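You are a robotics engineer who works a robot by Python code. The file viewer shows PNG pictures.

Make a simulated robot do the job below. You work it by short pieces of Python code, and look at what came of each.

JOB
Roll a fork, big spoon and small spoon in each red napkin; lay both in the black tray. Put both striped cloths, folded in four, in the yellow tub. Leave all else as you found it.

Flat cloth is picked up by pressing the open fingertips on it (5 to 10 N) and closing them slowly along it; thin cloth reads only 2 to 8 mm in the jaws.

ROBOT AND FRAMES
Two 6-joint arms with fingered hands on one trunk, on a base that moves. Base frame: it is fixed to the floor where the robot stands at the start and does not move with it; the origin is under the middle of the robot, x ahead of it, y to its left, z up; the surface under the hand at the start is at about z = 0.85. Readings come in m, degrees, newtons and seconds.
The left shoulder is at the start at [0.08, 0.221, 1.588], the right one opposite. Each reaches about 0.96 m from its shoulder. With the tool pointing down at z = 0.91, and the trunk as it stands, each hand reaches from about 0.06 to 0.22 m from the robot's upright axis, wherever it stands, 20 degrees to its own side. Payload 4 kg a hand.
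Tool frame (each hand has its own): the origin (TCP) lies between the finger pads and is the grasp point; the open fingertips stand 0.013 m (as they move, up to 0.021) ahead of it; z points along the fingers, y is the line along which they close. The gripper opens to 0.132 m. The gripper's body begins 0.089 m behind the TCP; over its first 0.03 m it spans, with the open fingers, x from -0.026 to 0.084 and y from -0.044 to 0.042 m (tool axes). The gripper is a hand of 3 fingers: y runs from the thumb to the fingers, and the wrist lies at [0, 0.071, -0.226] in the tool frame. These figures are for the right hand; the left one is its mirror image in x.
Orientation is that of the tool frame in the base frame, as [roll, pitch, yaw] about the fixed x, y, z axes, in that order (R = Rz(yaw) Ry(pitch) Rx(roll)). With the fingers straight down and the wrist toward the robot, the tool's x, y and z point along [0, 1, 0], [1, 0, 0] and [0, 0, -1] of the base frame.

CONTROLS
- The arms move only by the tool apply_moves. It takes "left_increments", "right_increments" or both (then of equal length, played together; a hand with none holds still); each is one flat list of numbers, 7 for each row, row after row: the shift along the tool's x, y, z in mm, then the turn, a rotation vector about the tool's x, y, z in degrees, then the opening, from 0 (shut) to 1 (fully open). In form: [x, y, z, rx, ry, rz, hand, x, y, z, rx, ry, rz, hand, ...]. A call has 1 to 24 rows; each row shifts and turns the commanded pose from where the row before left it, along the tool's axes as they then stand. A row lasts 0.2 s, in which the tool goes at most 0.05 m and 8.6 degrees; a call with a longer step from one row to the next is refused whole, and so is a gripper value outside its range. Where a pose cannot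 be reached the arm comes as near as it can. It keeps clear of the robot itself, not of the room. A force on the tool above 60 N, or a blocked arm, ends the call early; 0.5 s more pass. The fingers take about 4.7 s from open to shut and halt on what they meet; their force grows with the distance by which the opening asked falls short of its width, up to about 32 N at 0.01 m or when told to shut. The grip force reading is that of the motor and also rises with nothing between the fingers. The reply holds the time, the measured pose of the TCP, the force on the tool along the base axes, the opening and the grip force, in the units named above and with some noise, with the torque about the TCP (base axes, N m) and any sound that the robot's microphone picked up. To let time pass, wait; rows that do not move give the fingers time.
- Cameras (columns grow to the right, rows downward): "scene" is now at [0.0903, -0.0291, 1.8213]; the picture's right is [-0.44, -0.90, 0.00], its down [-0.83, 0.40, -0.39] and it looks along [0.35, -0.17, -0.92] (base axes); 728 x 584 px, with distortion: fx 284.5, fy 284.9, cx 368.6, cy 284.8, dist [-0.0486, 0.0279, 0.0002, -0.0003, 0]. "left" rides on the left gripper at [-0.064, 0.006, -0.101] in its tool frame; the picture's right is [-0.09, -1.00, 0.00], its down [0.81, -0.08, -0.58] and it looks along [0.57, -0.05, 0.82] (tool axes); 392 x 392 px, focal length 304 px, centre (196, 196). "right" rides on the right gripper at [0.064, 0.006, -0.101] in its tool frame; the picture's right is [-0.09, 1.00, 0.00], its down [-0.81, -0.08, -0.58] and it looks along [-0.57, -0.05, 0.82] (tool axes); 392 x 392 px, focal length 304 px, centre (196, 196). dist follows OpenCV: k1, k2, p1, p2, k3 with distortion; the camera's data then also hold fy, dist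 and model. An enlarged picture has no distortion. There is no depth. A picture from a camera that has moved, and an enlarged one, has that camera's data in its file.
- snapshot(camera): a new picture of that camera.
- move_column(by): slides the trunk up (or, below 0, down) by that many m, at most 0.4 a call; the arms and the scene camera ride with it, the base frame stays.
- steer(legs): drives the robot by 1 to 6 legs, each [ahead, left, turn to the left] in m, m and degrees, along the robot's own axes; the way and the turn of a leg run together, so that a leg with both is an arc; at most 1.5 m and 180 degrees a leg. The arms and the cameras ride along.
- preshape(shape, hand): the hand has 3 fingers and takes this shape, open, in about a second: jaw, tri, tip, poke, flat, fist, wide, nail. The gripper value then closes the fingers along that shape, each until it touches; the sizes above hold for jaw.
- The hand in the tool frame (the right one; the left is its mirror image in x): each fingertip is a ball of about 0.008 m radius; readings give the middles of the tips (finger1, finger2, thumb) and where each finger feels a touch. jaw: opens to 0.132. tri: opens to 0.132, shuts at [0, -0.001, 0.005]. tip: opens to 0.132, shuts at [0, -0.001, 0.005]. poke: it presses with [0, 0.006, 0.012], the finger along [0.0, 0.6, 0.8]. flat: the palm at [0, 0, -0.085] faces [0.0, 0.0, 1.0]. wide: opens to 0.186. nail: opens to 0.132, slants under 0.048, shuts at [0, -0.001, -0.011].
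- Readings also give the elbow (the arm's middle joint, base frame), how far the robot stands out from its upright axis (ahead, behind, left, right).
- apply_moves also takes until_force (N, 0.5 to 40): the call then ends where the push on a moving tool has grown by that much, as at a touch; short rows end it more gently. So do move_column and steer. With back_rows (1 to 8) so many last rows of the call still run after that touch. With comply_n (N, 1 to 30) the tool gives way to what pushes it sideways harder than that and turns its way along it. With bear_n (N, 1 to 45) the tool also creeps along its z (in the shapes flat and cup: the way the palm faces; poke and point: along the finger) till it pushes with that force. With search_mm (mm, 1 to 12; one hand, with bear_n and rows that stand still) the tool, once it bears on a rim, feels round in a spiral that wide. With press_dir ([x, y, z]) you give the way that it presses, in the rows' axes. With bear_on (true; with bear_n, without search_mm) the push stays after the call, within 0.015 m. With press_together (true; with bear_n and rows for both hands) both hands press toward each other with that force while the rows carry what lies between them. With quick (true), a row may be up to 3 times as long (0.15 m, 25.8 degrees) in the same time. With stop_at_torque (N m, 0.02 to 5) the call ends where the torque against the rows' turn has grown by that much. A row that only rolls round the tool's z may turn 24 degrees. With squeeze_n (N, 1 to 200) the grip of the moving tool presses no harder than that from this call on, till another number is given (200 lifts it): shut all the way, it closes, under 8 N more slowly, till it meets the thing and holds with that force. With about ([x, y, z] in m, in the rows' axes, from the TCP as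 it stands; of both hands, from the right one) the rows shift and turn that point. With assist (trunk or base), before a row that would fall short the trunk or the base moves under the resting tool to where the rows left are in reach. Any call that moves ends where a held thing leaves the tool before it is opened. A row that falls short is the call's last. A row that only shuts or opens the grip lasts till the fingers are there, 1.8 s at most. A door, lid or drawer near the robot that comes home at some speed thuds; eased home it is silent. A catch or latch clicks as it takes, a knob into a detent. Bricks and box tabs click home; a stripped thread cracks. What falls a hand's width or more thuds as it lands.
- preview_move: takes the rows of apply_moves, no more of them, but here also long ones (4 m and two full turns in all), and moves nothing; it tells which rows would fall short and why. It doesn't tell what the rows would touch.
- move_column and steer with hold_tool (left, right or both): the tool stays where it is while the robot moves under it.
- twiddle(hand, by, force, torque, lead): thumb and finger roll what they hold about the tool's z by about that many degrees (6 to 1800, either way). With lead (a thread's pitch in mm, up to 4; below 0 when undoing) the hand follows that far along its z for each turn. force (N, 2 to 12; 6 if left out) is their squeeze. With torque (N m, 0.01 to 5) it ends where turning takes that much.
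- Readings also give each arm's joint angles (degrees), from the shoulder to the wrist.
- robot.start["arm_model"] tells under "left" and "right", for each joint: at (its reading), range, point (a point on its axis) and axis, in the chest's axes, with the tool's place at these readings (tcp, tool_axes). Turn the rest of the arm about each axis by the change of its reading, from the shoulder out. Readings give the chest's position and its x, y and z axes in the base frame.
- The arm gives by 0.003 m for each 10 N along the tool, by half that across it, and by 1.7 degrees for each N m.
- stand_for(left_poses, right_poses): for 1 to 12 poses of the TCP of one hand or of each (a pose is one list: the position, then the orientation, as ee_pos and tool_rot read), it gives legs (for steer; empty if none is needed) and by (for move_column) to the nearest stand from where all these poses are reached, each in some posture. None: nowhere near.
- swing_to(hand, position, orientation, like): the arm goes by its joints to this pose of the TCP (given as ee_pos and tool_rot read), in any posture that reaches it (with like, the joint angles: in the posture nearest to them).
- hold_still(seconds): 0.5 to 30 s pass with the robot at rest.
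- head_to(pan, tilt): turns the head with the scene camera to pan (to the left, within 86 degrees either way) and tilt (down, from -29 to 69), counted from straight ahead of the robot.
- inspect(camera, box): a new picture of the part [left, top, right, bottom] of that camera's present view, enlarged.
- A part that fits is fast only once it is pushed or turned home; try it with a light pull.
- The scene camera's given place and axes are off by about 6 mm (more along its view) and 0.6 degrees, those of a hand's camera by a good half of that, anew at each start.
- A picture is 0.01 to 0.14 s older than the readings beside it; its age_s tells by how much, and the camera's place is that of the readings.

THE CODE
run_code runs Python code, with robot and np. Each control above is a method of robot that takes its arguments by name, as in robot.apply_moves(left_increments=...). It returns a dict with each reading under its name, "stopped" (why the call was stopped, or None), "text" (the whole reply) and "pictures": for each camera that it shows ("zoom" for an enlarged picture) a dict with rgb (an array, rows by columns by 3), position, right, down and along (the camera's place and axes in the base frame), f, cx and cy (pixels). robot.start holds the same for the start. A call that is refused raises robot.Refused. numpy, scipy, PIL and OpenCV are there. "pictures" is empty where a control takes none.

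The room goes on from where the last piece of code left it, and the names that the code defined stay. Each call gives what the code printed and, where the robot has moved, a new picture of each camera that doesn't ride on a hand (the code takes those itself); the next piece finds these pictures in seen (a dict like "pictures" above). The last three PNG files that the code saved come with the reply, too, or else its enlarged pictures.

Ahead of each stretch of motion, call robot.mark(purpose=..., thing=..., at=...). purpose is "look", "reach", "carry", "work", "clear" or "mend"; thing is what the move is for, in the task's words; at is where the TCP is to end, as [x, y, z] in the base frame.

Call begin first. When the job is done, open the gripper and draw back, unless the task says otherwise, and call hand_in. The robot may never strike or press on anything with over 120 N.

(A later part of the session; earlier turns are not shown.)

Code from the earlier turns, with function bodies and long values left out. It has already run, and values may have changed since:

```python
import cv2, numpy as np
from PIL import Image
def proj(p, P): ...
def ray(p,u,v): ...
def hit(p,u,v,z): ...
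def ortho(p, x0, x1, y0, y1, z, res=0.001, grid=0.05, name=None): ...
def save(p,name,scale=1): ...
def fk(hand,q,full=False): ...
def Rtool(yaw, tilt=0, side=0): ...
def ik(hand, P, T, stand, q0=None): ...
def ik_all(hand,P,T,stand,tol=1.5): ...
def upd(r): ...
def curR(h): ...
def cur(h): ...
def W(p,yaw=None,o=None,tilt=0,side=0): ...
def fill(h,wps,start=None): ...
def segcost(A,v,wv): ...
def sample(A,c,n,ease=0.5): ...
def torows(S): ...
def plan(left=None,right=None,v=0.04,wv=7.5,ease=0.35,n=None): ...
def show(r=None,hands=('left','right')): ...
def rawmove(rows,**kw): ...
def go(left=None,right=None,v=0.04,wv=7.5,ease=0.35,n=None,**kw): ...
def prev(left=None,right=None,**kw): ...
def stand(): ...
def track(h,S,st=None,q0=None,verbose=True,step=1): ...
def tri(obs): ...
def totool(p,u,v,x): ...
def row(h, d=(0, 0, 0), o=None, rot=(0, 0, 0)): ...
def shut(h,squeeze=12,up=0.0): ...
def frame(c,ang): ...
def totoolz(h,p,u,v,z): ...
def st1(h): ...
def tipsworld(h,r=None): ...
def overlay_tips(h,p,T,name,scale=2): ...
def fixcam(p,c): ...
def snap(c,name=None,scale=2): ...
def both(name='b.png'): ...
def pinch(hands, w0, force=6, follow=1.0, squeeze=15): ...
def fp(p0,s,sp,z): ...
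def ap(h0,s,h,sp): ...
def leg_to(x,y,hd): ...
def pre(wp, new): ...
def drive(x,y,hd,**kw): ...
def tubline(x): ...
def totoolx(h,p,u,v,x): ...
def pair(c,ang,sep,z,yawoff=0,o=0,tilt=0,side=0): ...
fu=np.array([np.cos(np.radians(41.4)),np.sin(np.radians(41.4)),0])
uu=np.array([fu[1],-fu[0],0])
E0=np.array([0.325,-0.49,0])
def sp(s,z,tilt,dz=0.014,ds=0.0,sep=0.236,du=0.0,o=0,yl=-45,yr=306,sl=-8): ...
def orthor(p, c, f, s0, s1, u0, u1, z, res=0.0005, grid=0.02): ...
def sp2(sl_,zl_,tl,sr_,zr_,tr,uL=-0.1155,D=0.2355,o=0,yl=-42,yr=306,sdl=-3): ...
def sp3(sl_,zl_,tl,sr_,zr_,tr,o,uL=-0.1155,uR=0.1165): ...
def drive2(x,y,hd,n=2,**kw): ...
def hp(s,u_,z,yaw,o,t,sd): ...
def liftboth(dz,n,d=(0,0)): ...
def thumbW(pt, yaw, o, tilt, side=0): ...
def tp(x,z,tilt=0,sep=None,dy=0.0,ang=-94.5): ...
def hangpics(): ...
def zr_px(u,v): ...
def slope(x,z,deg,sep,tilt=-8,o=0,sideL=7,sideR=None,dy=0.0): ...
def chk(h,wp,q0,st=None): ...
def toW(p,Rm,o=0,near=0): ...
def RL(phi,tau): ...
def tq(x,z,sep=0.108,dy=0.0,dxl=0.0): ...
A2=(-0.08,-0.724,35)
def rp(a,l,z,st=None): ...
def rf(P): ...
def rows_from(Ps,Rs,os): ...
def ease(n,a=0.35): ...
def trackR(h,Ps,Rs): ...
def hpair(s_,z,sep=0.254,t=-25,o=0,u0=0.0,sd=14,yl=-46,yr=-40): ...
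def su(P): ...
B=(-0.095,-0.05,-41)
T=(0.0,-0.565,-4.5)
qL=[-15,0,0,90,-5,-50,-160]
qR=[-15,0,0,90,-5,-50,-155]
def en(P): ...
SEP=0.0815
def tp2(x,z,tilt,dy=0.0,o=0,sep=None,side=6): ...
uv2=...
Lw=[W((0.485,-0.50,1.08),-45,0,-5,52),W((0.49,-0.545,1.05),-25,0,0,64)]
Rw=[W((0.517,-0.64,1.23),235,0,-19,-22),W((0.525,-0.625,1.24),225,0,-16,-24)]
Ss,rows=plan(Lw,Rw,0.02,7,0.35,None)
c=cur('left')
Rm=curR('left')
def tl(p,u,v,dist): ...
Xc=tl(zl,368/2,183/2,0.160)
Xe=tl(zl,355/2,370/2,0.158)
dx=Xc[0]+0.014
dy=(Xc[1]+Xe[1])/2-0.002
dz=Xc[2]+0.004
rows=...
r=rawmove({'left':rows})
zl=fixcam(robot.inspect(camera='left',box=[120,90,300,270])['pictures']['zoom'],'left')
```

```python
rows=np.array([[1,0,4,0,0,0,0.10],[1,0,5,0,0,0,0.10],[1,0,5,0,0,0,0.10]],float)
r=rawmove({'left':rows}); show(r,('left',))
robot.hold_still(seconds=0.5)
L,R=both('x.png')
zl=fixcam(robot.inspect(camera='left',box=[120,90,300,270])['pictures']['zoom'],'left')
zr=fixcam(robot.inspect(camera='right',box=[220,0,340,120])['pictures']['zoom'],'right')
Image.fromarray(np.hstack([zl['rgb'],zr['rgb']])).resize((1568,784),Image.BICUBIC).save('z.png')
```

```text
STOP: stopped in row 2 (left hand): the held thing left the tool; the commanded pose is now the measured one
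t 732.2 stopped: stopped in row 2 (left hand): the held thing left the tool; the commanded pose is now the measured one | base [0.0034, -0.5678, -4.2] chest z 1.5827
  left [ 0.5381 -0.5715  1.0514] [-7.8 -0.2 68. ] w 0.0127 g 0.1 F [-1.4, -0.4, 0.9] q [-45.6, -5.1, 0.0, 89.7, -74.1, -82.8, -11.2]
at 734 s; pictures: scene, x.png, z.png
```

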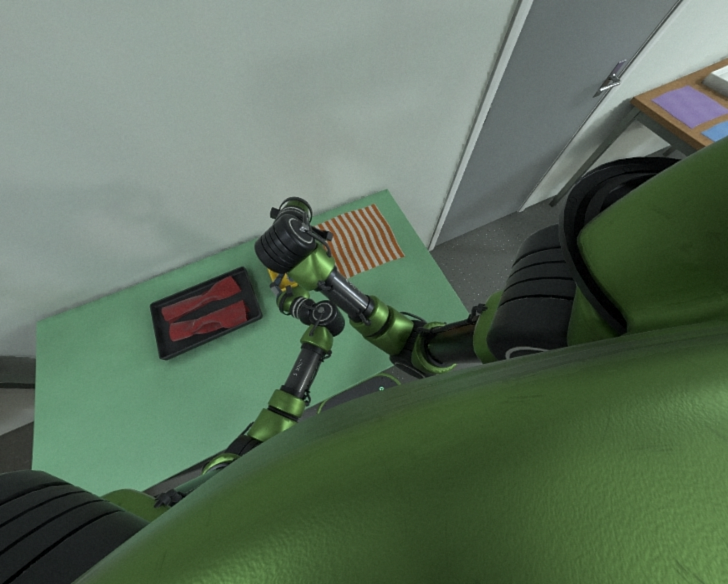

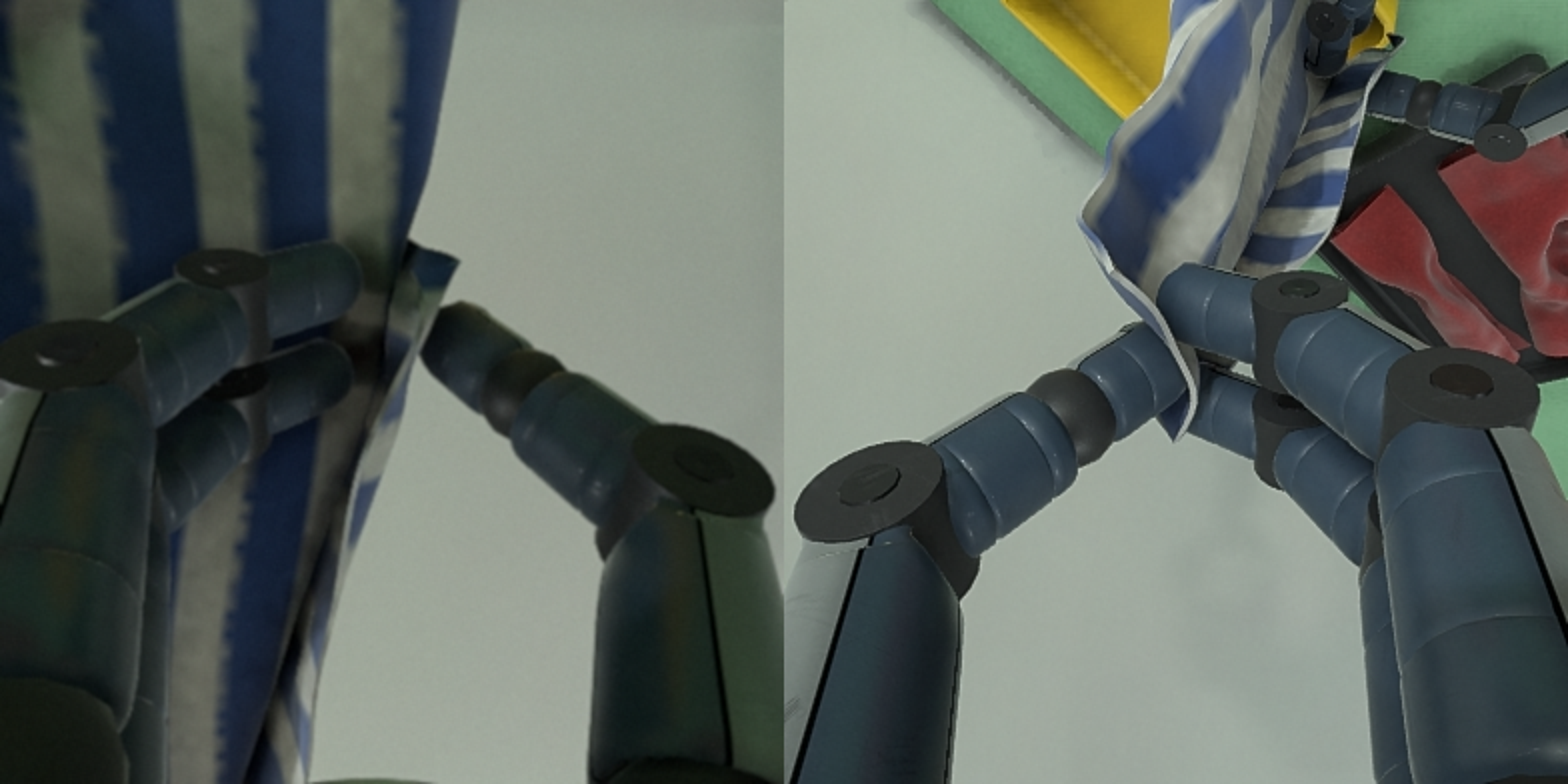

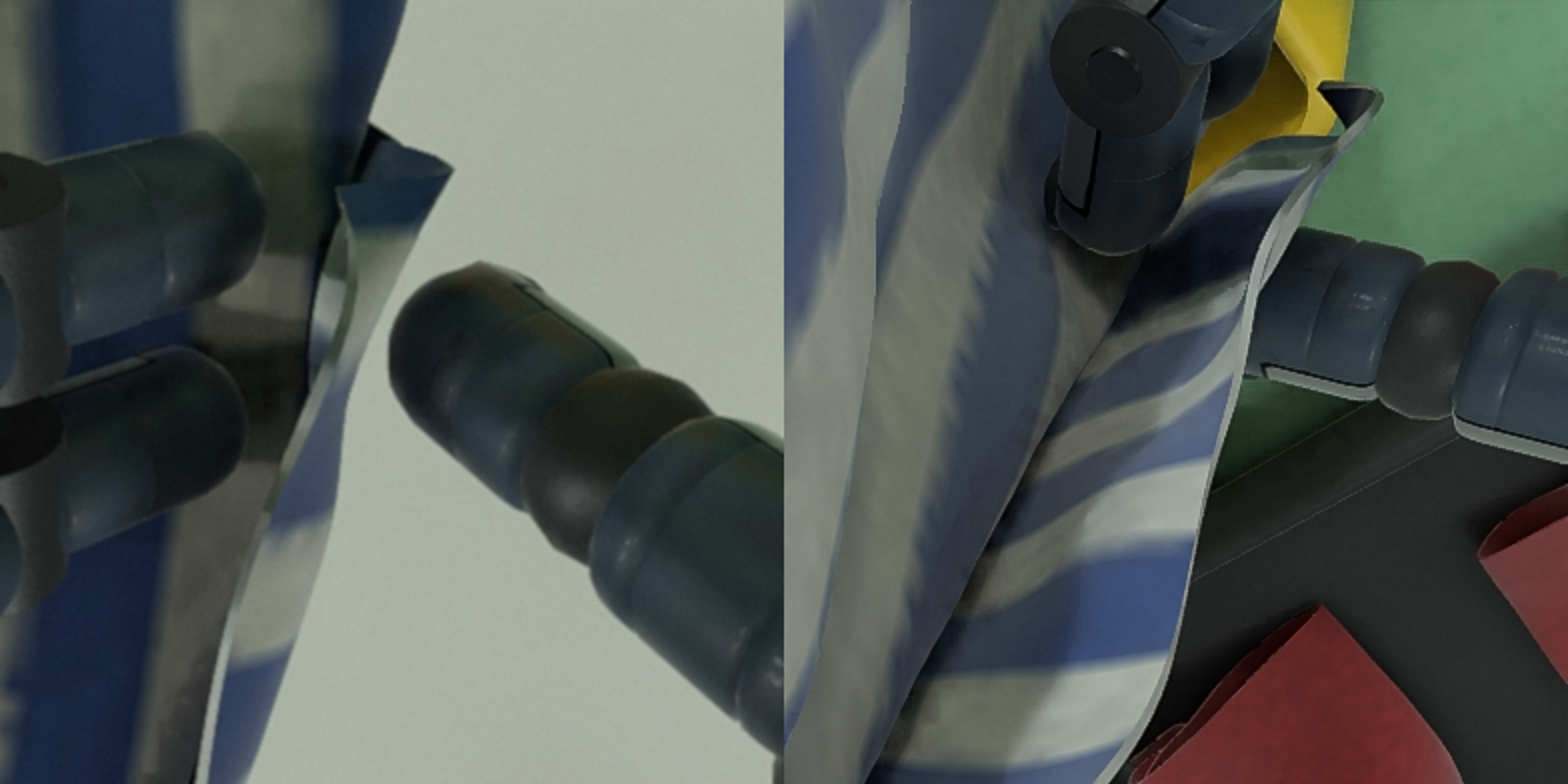

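```python
rows=np.array([[1,0,3,0,0,0,0.10],[1,0,4,0,0,0,0.08],[0,0,0,0,0,0,0],[0,0,0,0,0,0,0]],float)
r=rawmove({'left':rows},squeeze_n=15); st1('left')
if not r['stopped']:
    Lw=[W((0.505,-0.535,1.07),-30,0,-3,60),W((0.49,-0.485,1.12),-60,0,-12,42)]
    Rw=[W((0.52,-0.635,1.235),235,0,-18,-23),W((0.51,-0.66,1.215),248,0,-22,-18)]
    r=go(Lw,Rw,v=0.02,wv=7); show(r)
L,R=both('x.png')
s=fixcam(robot.inspect(camera='scene',box=[int(uv2[0]-90),int(uv2[1]-52),int(uv2[0]+50),int(uv2[1]+60)])['pictures']['zoom'],'scene')
save(s,'s.png',1)
```

```text
[0.5451, -0.5725, 1.0508] w 0.0 g 15.1 F [-1.3, -0.4, 1.5] touch None tips [[-0.0119, 0.0041, 0.0079], [0.0122, 0.0057, 0.0062], [-0.0001, -0.0044, 0.005]]
t 738.7 stopped: None | base [0.0034, -0.5678, -4.2] chest z 1.5827
  left [ 0.4902 -0.485   1.1195] [-60.  -11.9  42.1] w 0.0 g 14.9 F [-0.2, 0.3, 0.4] q [-9.2, -22.7, 0.0, 126.9, -12.4, -40.1, -120.4]
  right [ 0.5097 -0.6596  1.2151] [247.7 -21.9 -18.1] w 0.0028 g 15.2 F [-0.7, -1.2, 1.1] q [-27.9, -3.6, 0.0, 131.9, -29.2, -70.1, -136.1]
at 740 s; pictures: scene, x.png, s.png
```

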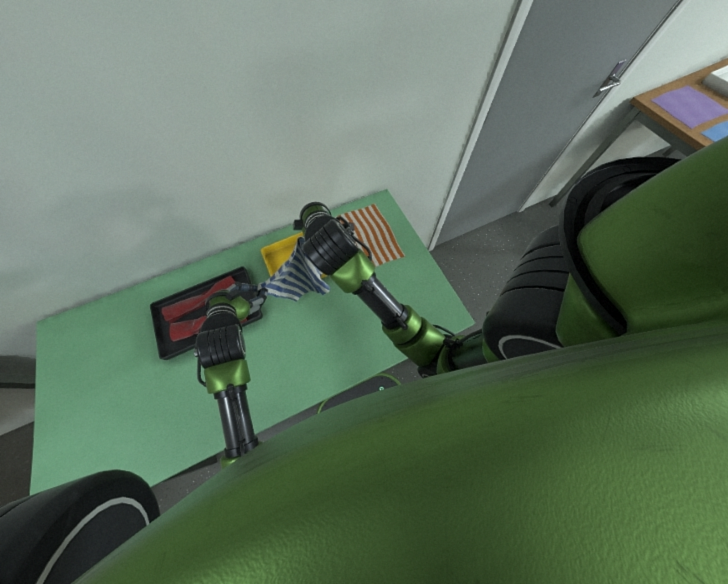

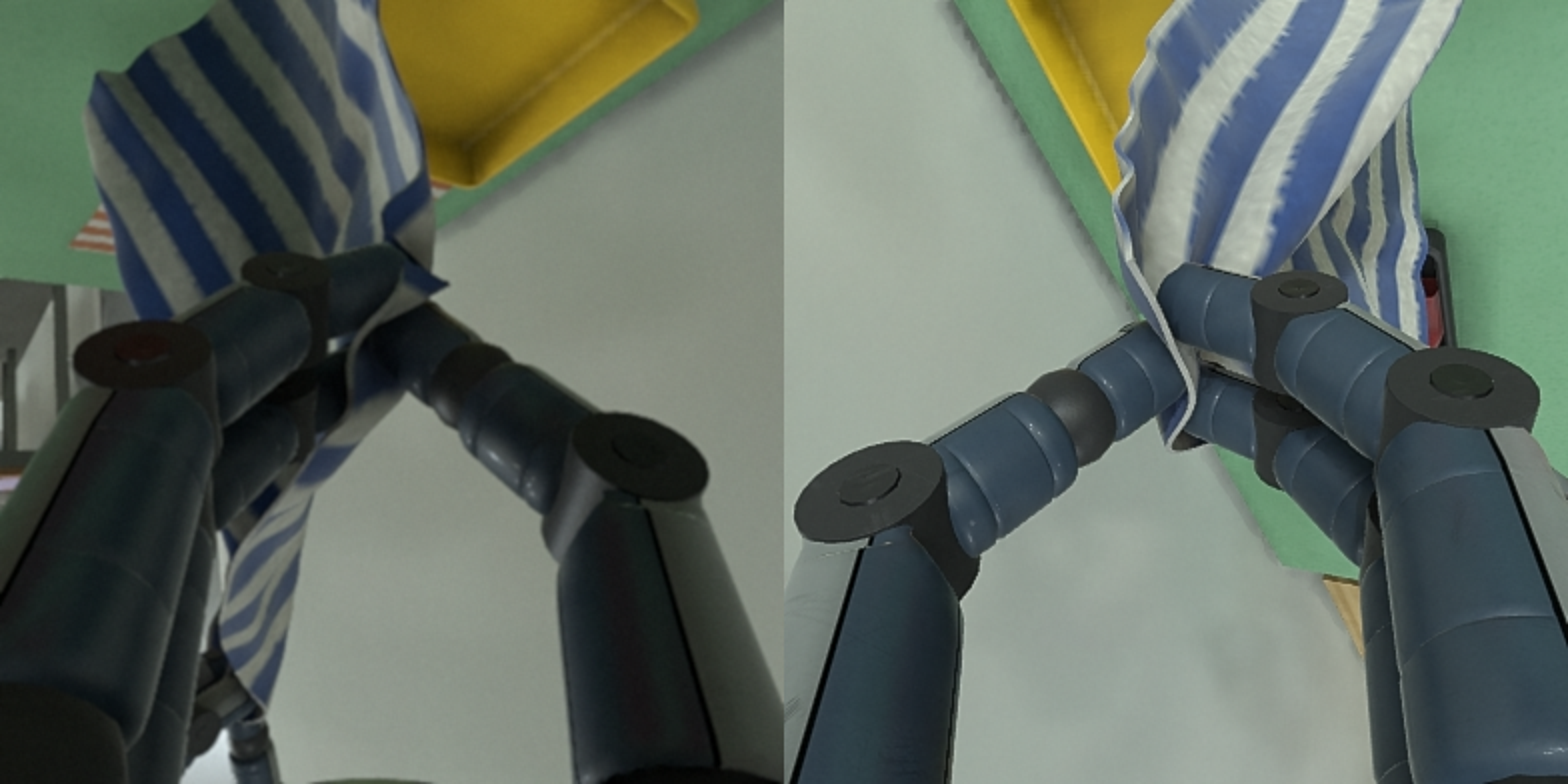

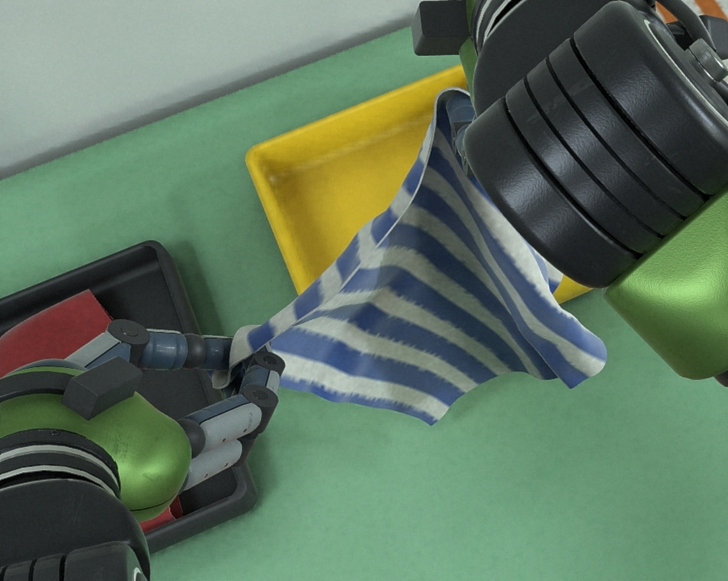

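```python
def hpair(s_,z,sep=0.228,t=-25,o=0,u0=0.0,sd=12,yl=-47,yr=303):
    return hp(s_,u0-sep/2,z,yl,o,t,sd),hp(s_,u0+sep/2,z,yr,o,t,-sd)
a,b=hpair(0.0,1.165,t=-22,u0=-0.003)
a_,b_=pre(a,A2),pre(b,A2)
Ss,rows=plan([a_],[b_],0.02,7,0.35,None)
es=[]
for h in Ss:
    e,Q=track(h,Ss[h],verbose=False); es.append(e); print(h,e,len(Q),np.round(Q[-1]))
print(np.round(np.linalg.norm(Ss['left'][:,:3]-Ss['right'][:,:3],axis=1),3))
if max(es)<3:
    robot.mark(purpose='mend',thing='blue striped cloth: carry to the free table',at=list(b[:3]))
    r=rawmove(rows); show(r)
    r=drive2(*A2)
    robot.hold_still(seconds=1.0)
    L,R=both('x.png')
    uv2=proj(snap('scene'),rp(0.5,0.0,1.02))
    s=fixcam(robot.inspect(camera='scene',box=[int(uv2[0]-90),int(uv2[1]-72),int(uv2[0]+90),int(uv2[1]+72)])['pictures']['zoom'],'scene')
    save(s,'s.png',1)
```

```text
left 6.574921515203439e-13 7 [ -28.  -17.    0.  135.  -27.  -61. -141.]
right 1.3492117086754119e-11 7 [  -7.  -17.    0.  135.    2.  -56. -169.]
[0.2   0.2   0.202 0.207 0.215 0.222 0.228]
t 741.9 stopped: None | base [0.0034, -0.5678, -4.2] chest z 1.5827
  left [ 0.4603 -0.5276  1.166 ] [-86.2 -22.   12.2] w 0.0 g 15.1 F [0.3, -5.9, 0.3] q [-29.0, -16.1, 0.0, 135.0, -26.9, -61.3, -141.0]
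  right [ 0.4704 -0.7525  1.1655] [264.2 -22.3 -12. ] w 0.0028 g 15.2 F [-0.9, 5.1, 0.7] q [-6.3, -16.3, 0.0, 135.0, 2.5, -55.3, -170.0]
t 745.1 stopped: None | base [-0.0815, -0.7253, 35.1] chest z 1.5827
  left [ 0.249  -0.4043  1.1664] [-47.4 -22.2  11.8] w 0.0 g 14.9 F [4.3, -4.6, 0.6] q [-29.1, -16.0, 0.0, 135.0, -27.0, -61.3, -141.3]
  right [ 0.3983 -0.5729  1.1658] [303.4 -22.3 -11.9] w 0.0028 g 15.0 F [-4.2, 3.1, 0.3] q [-6.4, -16.4, 0.0, 135.1, 2.3, -55.5, -170.0]
at 748 s; pictures: scene, x.png, s.png
```

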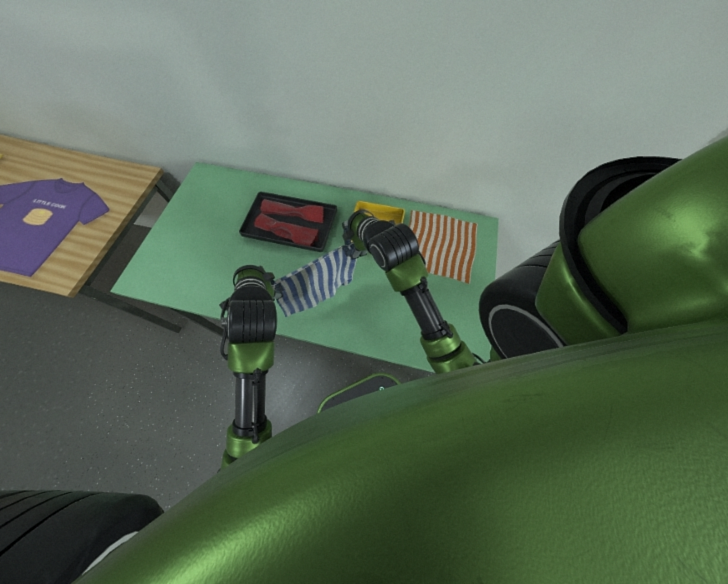

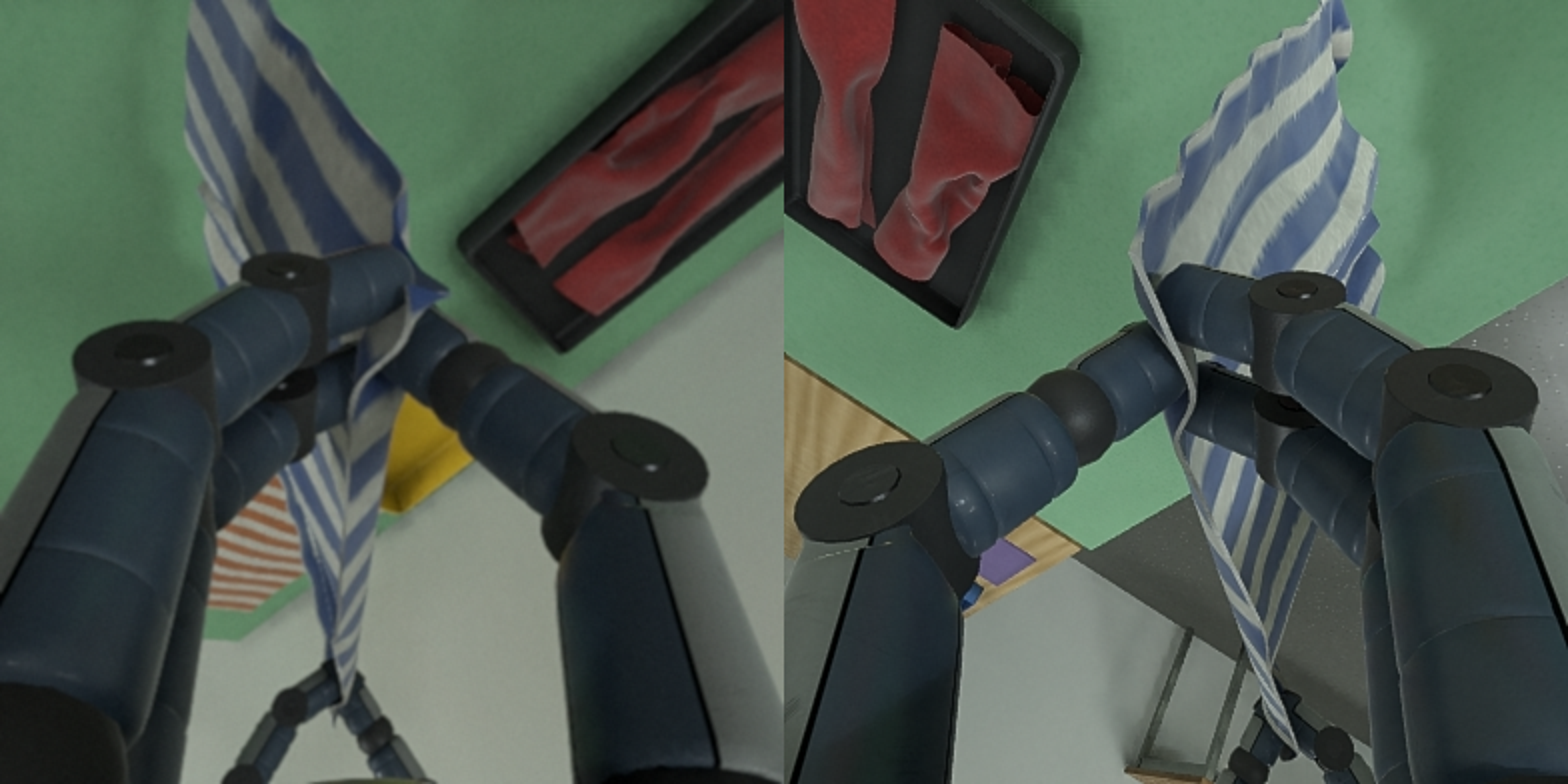

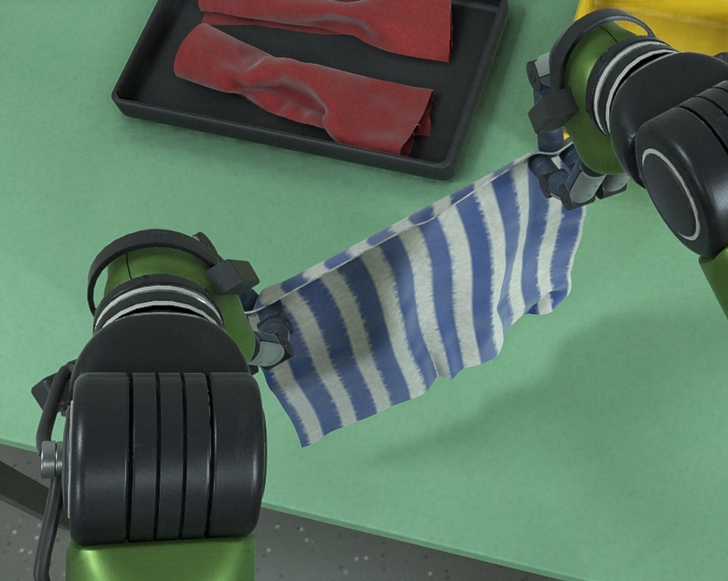

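```python
path=[(-0.025,1.138,-20),(-0.015,1.112,-18),(0.04,1.075,-14),(0.11,1.03,-10),(0.18,0.99,-8)]
ps=[hpair(s_,z,t=t,sep=0.222,u0=-0.003) for s_,z,t in path]
Ss,rows=plan([p[0] for p in ps],[p[1] for p in ps],0.02,7,0.35,None)
es=[]
for h in Ss:
    e,Q=track(h,Ss[h],verbose=False); es.append(e); print(h,e,len(Q),np.round(Q[-1]))
if max(es)<3:
    robot.mark(purpose='mend',thing='blue striped cloth: lay the first half',at=list(ps[-1][1][:3]))
    r=rawmove(rows); show(r)
    uv2=proj(snap('scene'),np.array([0.385,-0.437,0.87]))
    s=fixcam(robot.inspect(camera='scene',box=[int(uv2[0]-75),int(uv2[1]-66),int(uv2[0]+75),int(uv2[1]+54)])['pictures']['zoom'],'scene')
    save(s,'s.png',1)
    Image.fromarray(orthor(s,E0,fu,-0.08,0.24,-0.2,0.2,0.854)).save('o.png')
```

```text
left 1.1021920621969361e-11 16 [ -12.   12.    0.   80.   -9.  -44. -153.]
right 9.96761357616591e-12 16 [  -6.   15.    0.   76.    5.  -42. -170.]
t 751.3 stopped: None | base [-0.0815, -0.7253, 35.1] chest z 1.5827
  left [ 0.3854 -0.2848  0.9893] [-47.3  -8.2  12. ] w 0.0 g 15.6 F [1.8, -1.9, 0.5] q [-12.3, 11.2, 0.0, 81.3, -8.8, -43.4, -152.8]
  right [ 0.5318 -0.4507  0.9895] [303.2  -8.1 -12.1] w 0.0028 g 15.4 F [-1.9, 0.2, 0.2] q [-5.9, 14.6, 0.0, 76.8, 5.0, -42.0, -170.8]
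at 751 s; pictures: scene, s.png, o.png
```

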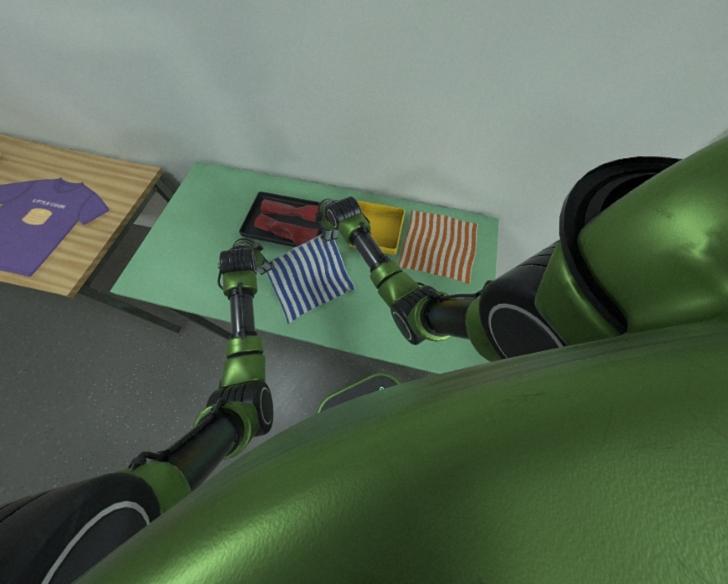

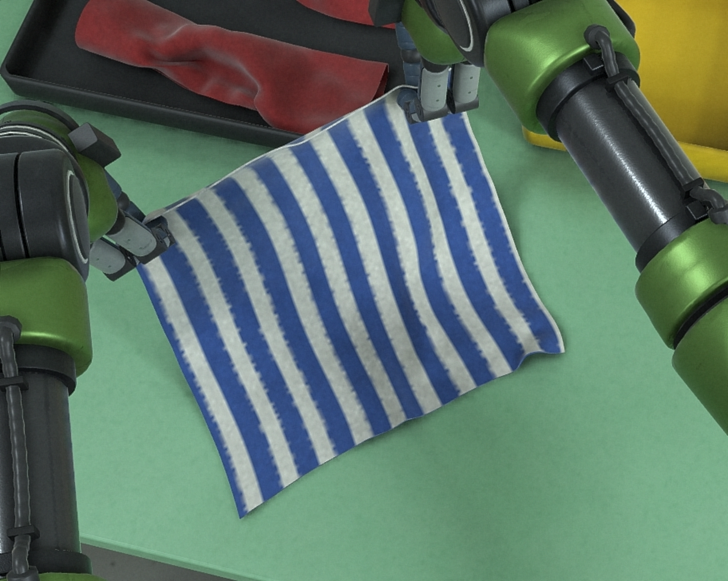

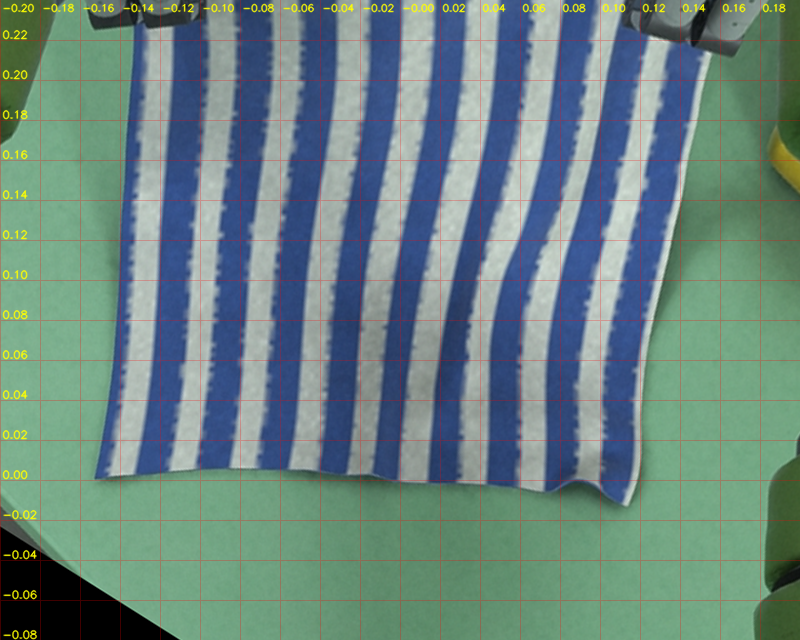

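```python
def hp2(s_,z,t,u0,ds,sep=0.221,o=0):
    return hp(s_+ds,u0-sep/2,z,-48,o,t,12),hp(s_-ds,u0+sep/2,z,301,o,t,-12)
path=[(0.166,0.968,-12,-0.010,0.002),(0.115,0.943,-20,-0.017,0.004),(0.058,0.908,-27,-0.023,0.005),(0.024,0.878,-30,-0.025,0.005)]
ps=[hp2(*p) for p in path]
Ss,rows=plan([p[0] for p in ps],[p[1] for p in ps],0.018,7,0.35,None)
es=[]
for h in Ss:
    e,Q=track(h,Ss[h],verbose=False); es.append(e); print(h,e,len(Q)); print(np.round(Q[::3]))
if max(es)<3:
    robot.mark(purpose='mend',thing='blue striped cloth: fold in half',at=list(ps[-1][1][:3]))
    r=rawmove(rows); show(r)
    L,R=both('x.png')
    s=fixcam(robot.inspect(camera='scene',box=[int(uv2[0]-75),int(uv2[1]-66),int(uv2[0]+75),int(uv2[1]+54)])['pictures']['zoom'],'scene')
    save(s,'s.png',1)
    Image.fromarray(np.hstack([orthor(L,E0,fu,-0.04,0.2,-0.2,-0.02,0.854),orthor(R,E0,fu,-0.04,0.2,-0.02,0.16,0.854)])).save('o.png')
```

```text
left 1.0025444644011618e-11 13
[[ -12.   12.    0.   80.   -8.  -43. -153.]
 [ -12.    6.    0.   81.  -12.  -34. -151.]
 [ -16.   -5.    0.   86.  -30.  -22. -133.]
 [ -20.  -12.    0.   84.  -74.  -16.  -89.]
 [ -23.  -14.    0.   79. -101.  -20.  -60.]]
right 1.4796328621831743e-11 13
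[[  -6.   15.    0.   75.    5.  -41. -171.]
 [  -8.    9.    0.   78.   -2.  -32. -164.]
 [ -11.   -3.    0.   84.  -12.  -19. -154.]
 [ -13.  -11.    0.   83.  -60.   -8. -106.]
 [ -15.  -13.    0.   79. -119.  -10.  -46.]]
t 754.4 stopped: None | base [-0.0815, -0.7253, 35.1] chest z 1.5827
  left [ 0.2568 -0.3707  0.8789] [-47.8 -29.8  12. ] w 0.0 g 15.5 F [1.0, -1.6, 0.8] q [-24.3, -13.8, 0.0, 79.8, -99.0, -20.7, -61.8]
  right [ 0.3946 -0.5418  0.8786] [300.7 -29.7 -11.9] w 0.0028 g 14.7 F [-0.7, 0.2, 0.8] q [-14.9, -13.5, 0.0, 79.5, -115.4, -10.2, -50.0]
at 754 s; pictures: scene, x.png, s.png, o.png
```

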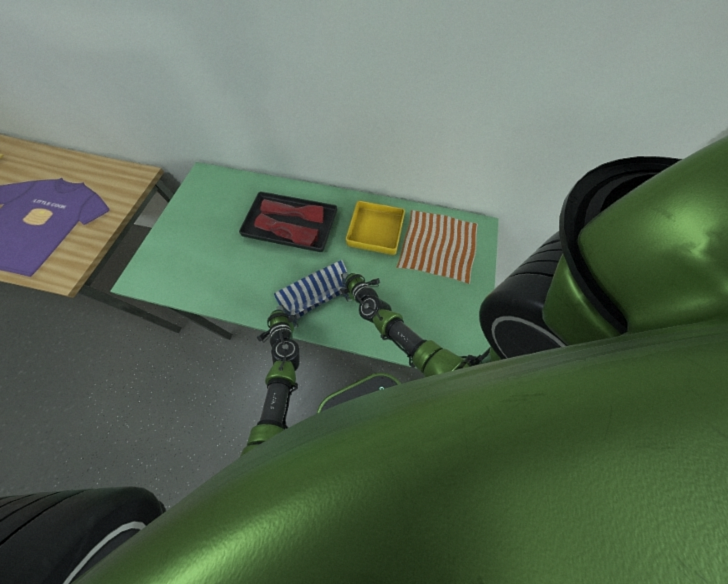

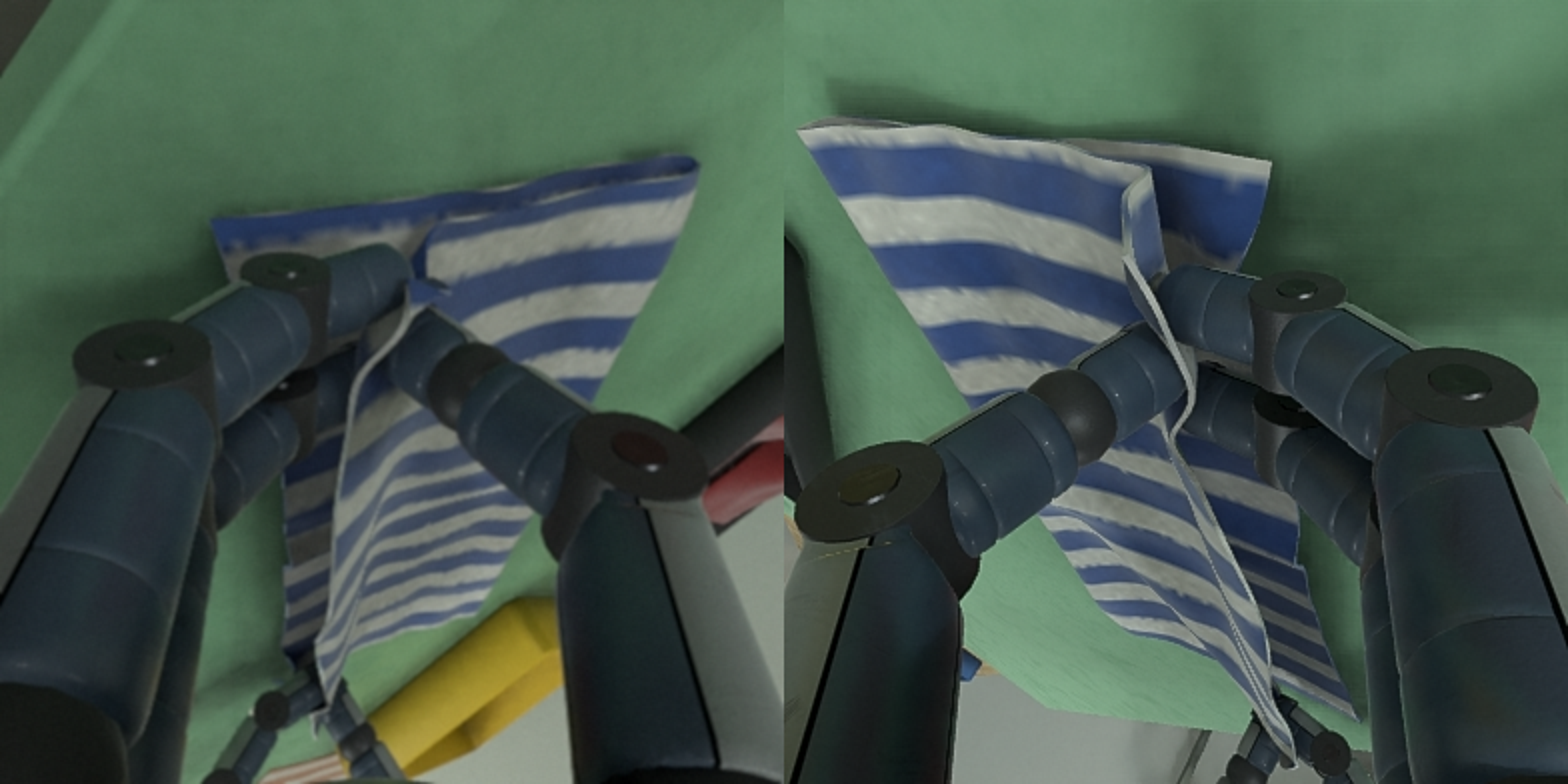

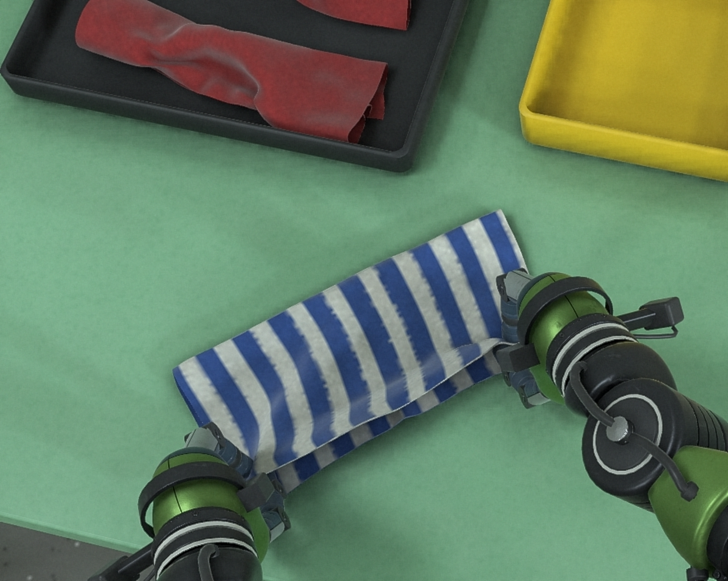

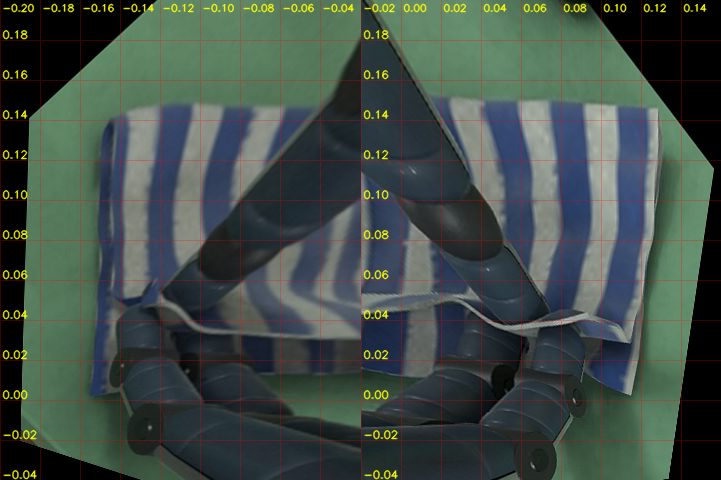

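```python
robot.mark(purpose='clear',thing='blue striped cloth',at=list(hp2(-0.03,0.95,-12,-0.025,0.005)[1][:3]))
rel=np.array([[0,-3,0,0,0,0,0.06],[0,-5,0,0,0,0,0.13],[0,-5,0,0,0,0,0.21],[0,-5,0,0,0,0,0.29]],float)
r=rawmove({'left':rel,'right':rel.copy()})
path=[(0.022,0.888,-30,-0.025,0.005,0.221,0.3),(-0.005,0.893,-28,-0.025,0.005,0.221,0.3),(-0.025,0.95,-12,-0.025,0.005,0.20,0.3)]
ps=[hp2(*p) for p in path]
r=go([p[0] for p in ps],[p[1] for p in ps],v=0.013); show(r)
L,R=both('x.png')
s=fixcam(robot.inspect(camera='scene',box=[int(uv2[0]-75),int(uv2[1]-66),int(uv2[0]+75),int(uv2[1]+54)])['pictures']['zoom'],'scene')
save(s,'s.png',1)
Image.fromarray(np.hstack([orthor(L,E0,fu,-0.04,0.2,-0.2,-0.02,0.855,res=0.0004),orthor(R,E0,fu,-0.04,0.2,-0.02,0.16,0.855,res=0.0004)])).save('o.png')
```

```text
t 758.3 stopped: None | base [-0.0815, -0.7253, 35.1] chest z 1.5827
  left [ 0.2273 -0.4089  0.9492] [-48.  -12.1  12. ] w 0.0378 g 0.1 F [-0.4, 0.3, 0.3] q [-24.9, -18.5, 0.0, 104.0, -27.4, -37.1, -130.5]
  right [ 0.3522 -0.5664  0.9498] [301.1 -12.4 -12. ] w 0.0387 g 0.0 F [0.3, -1.2, -0.3] q [-14.3, -19.0, 0.0, 104.4, -10.4, -32.3, -152.4]
at 758 s; pictures: scene, x.png, s.png, o.png
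```

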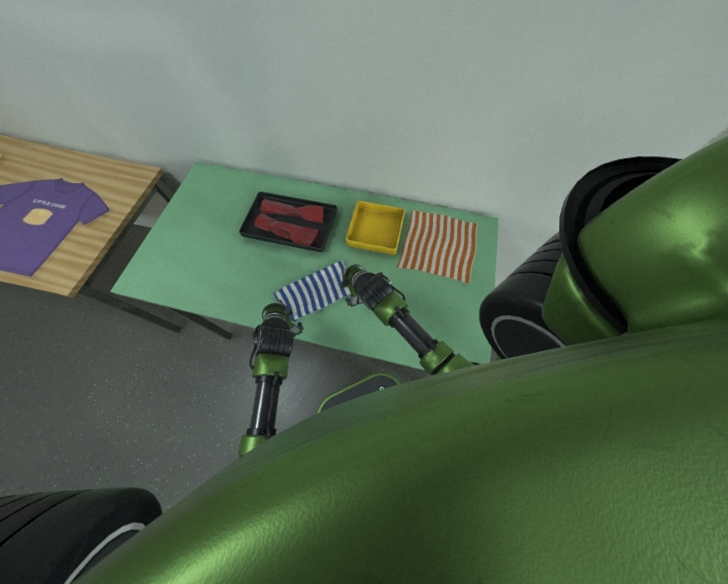

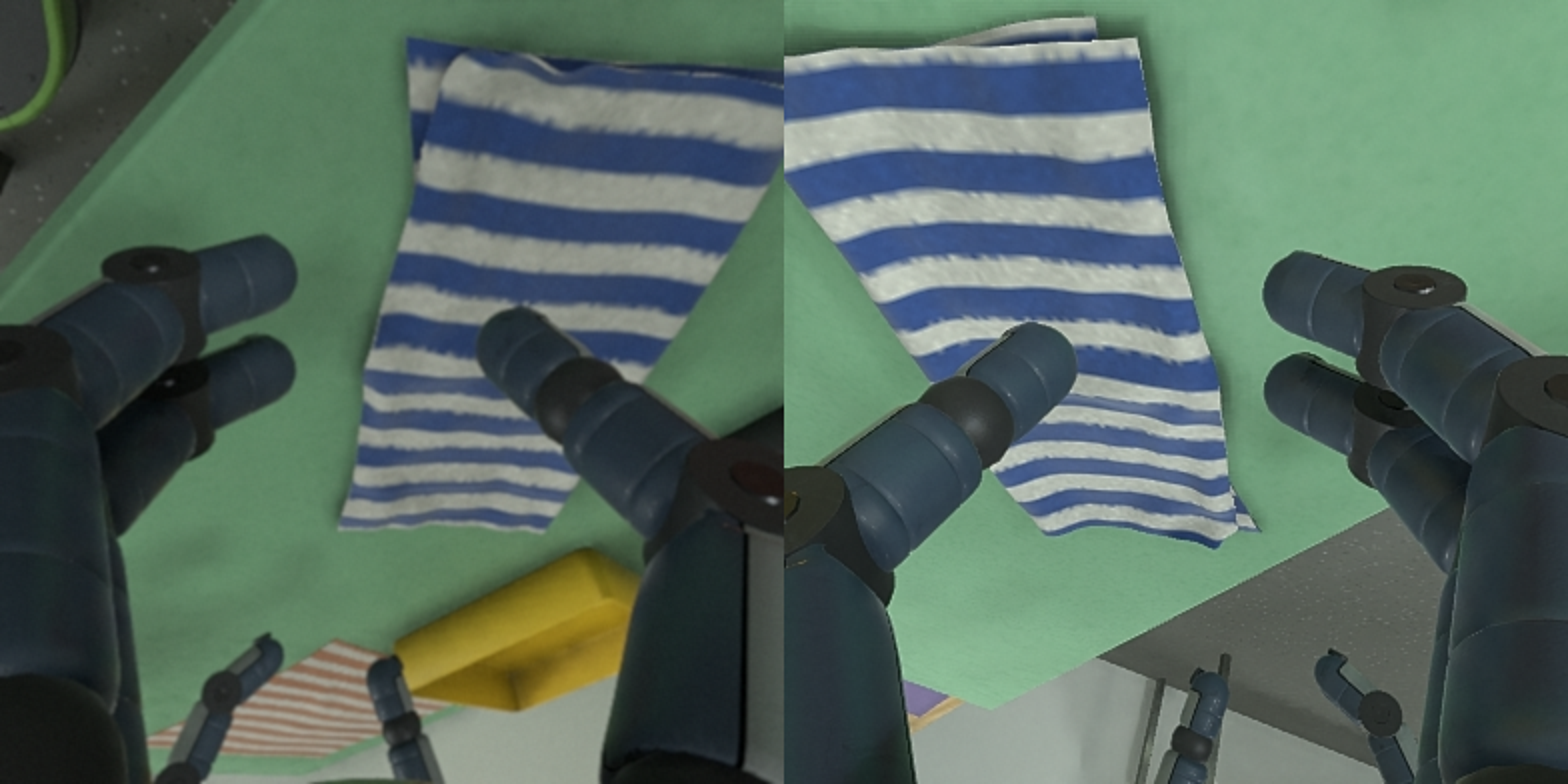

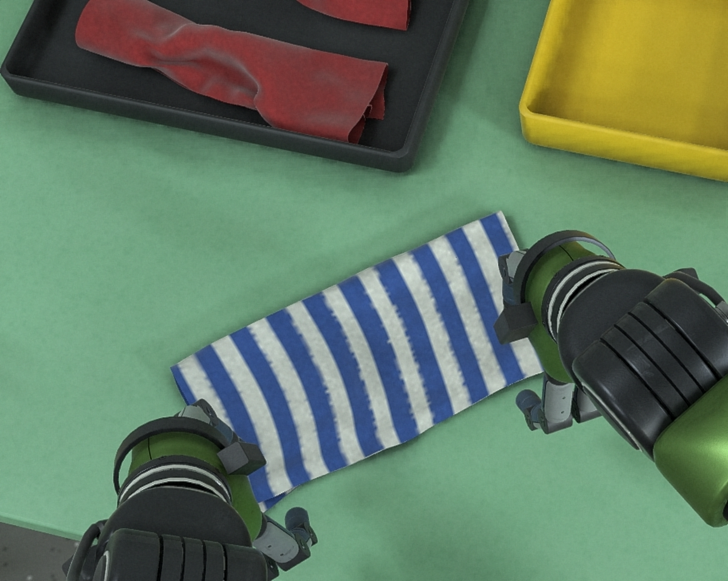

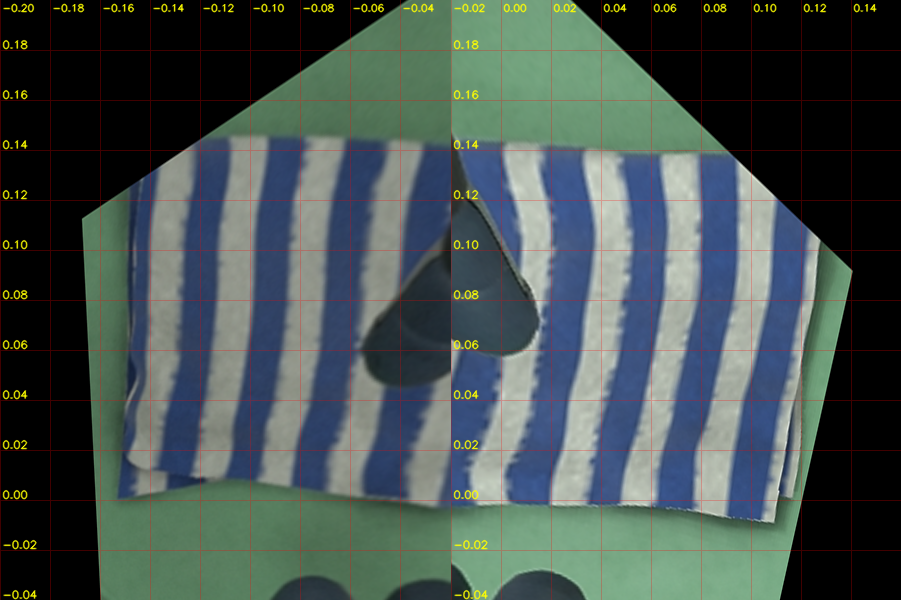

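```python
p=snap('scene'); save(p['rgb'],'s.png') if False else None
```

```text
at 758 s; pictures: none, as the robot has not moved
```

```python
show()
print(A2,B,T,qL,qR,SEP,E0,fu,uu)
p=snap('scene','s.png',2)
```

```text
t 758.3 stopped: None | base [-0.0815, -0.7253, 35.1] chest z 1.5827
  left [ 0.2273 -0.4089  0.9492] [-48.  -12.1  12. ] w 0.0378 g 0.1 F [-0.4, 0.3, 0.3] q [-24.9, -18.5, 0.0, 104.0, -27.4, -37.1, -130.5]
  right [ 0.3522 -0.5664  0.9498] [301.1 -12.4 -12. ] w 0.0387 g 0.0 F [0.3, -1.2, -0.3] q [-14.3, -19.0, 0.0, 104.4, -10.4, -32.3, -152.4]
(-0.08, -0.724, 35) (-0.095, -0.05, -41) (0.0, -0.565, -4.5) [-15, 0, 0, 90, -5, -50, -160] [-15, 0, 0, 90, -5, -50, -155] 0.0815 [ 0.325 -0.49   0.   ] [0.7501 0.6613 0.    ] [ 0.6613 -0.7501  0.    ]
at 758 s; pictures: s.png
```

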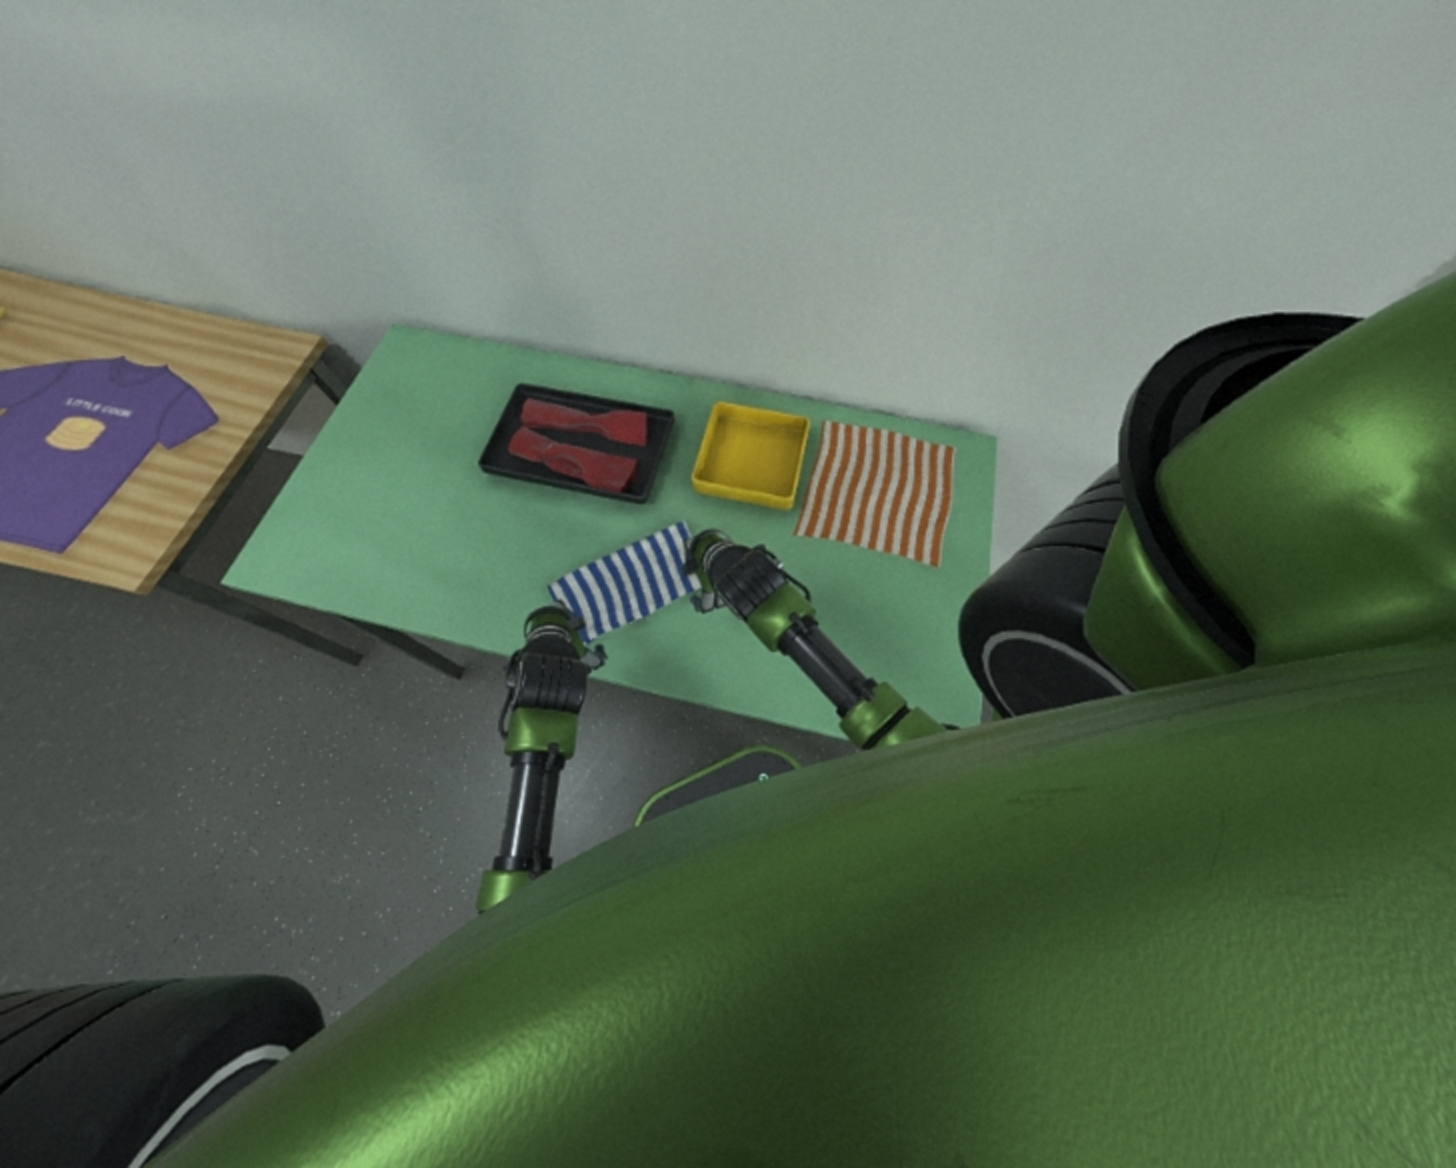

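```python
z=fixcam(robot.inspect(camera='scene',box=[255,240,375,340])['pictures']['zoom'],'scene')
im=orthor(z,E0,fu,-0.06,0.22,-0.22,0.2,0.855,res=0.0004); Image.fromarray(im).save('o.png')
L,R=both('b.png')
```

```text
at 758 s; pictures: o.png, b.png
```

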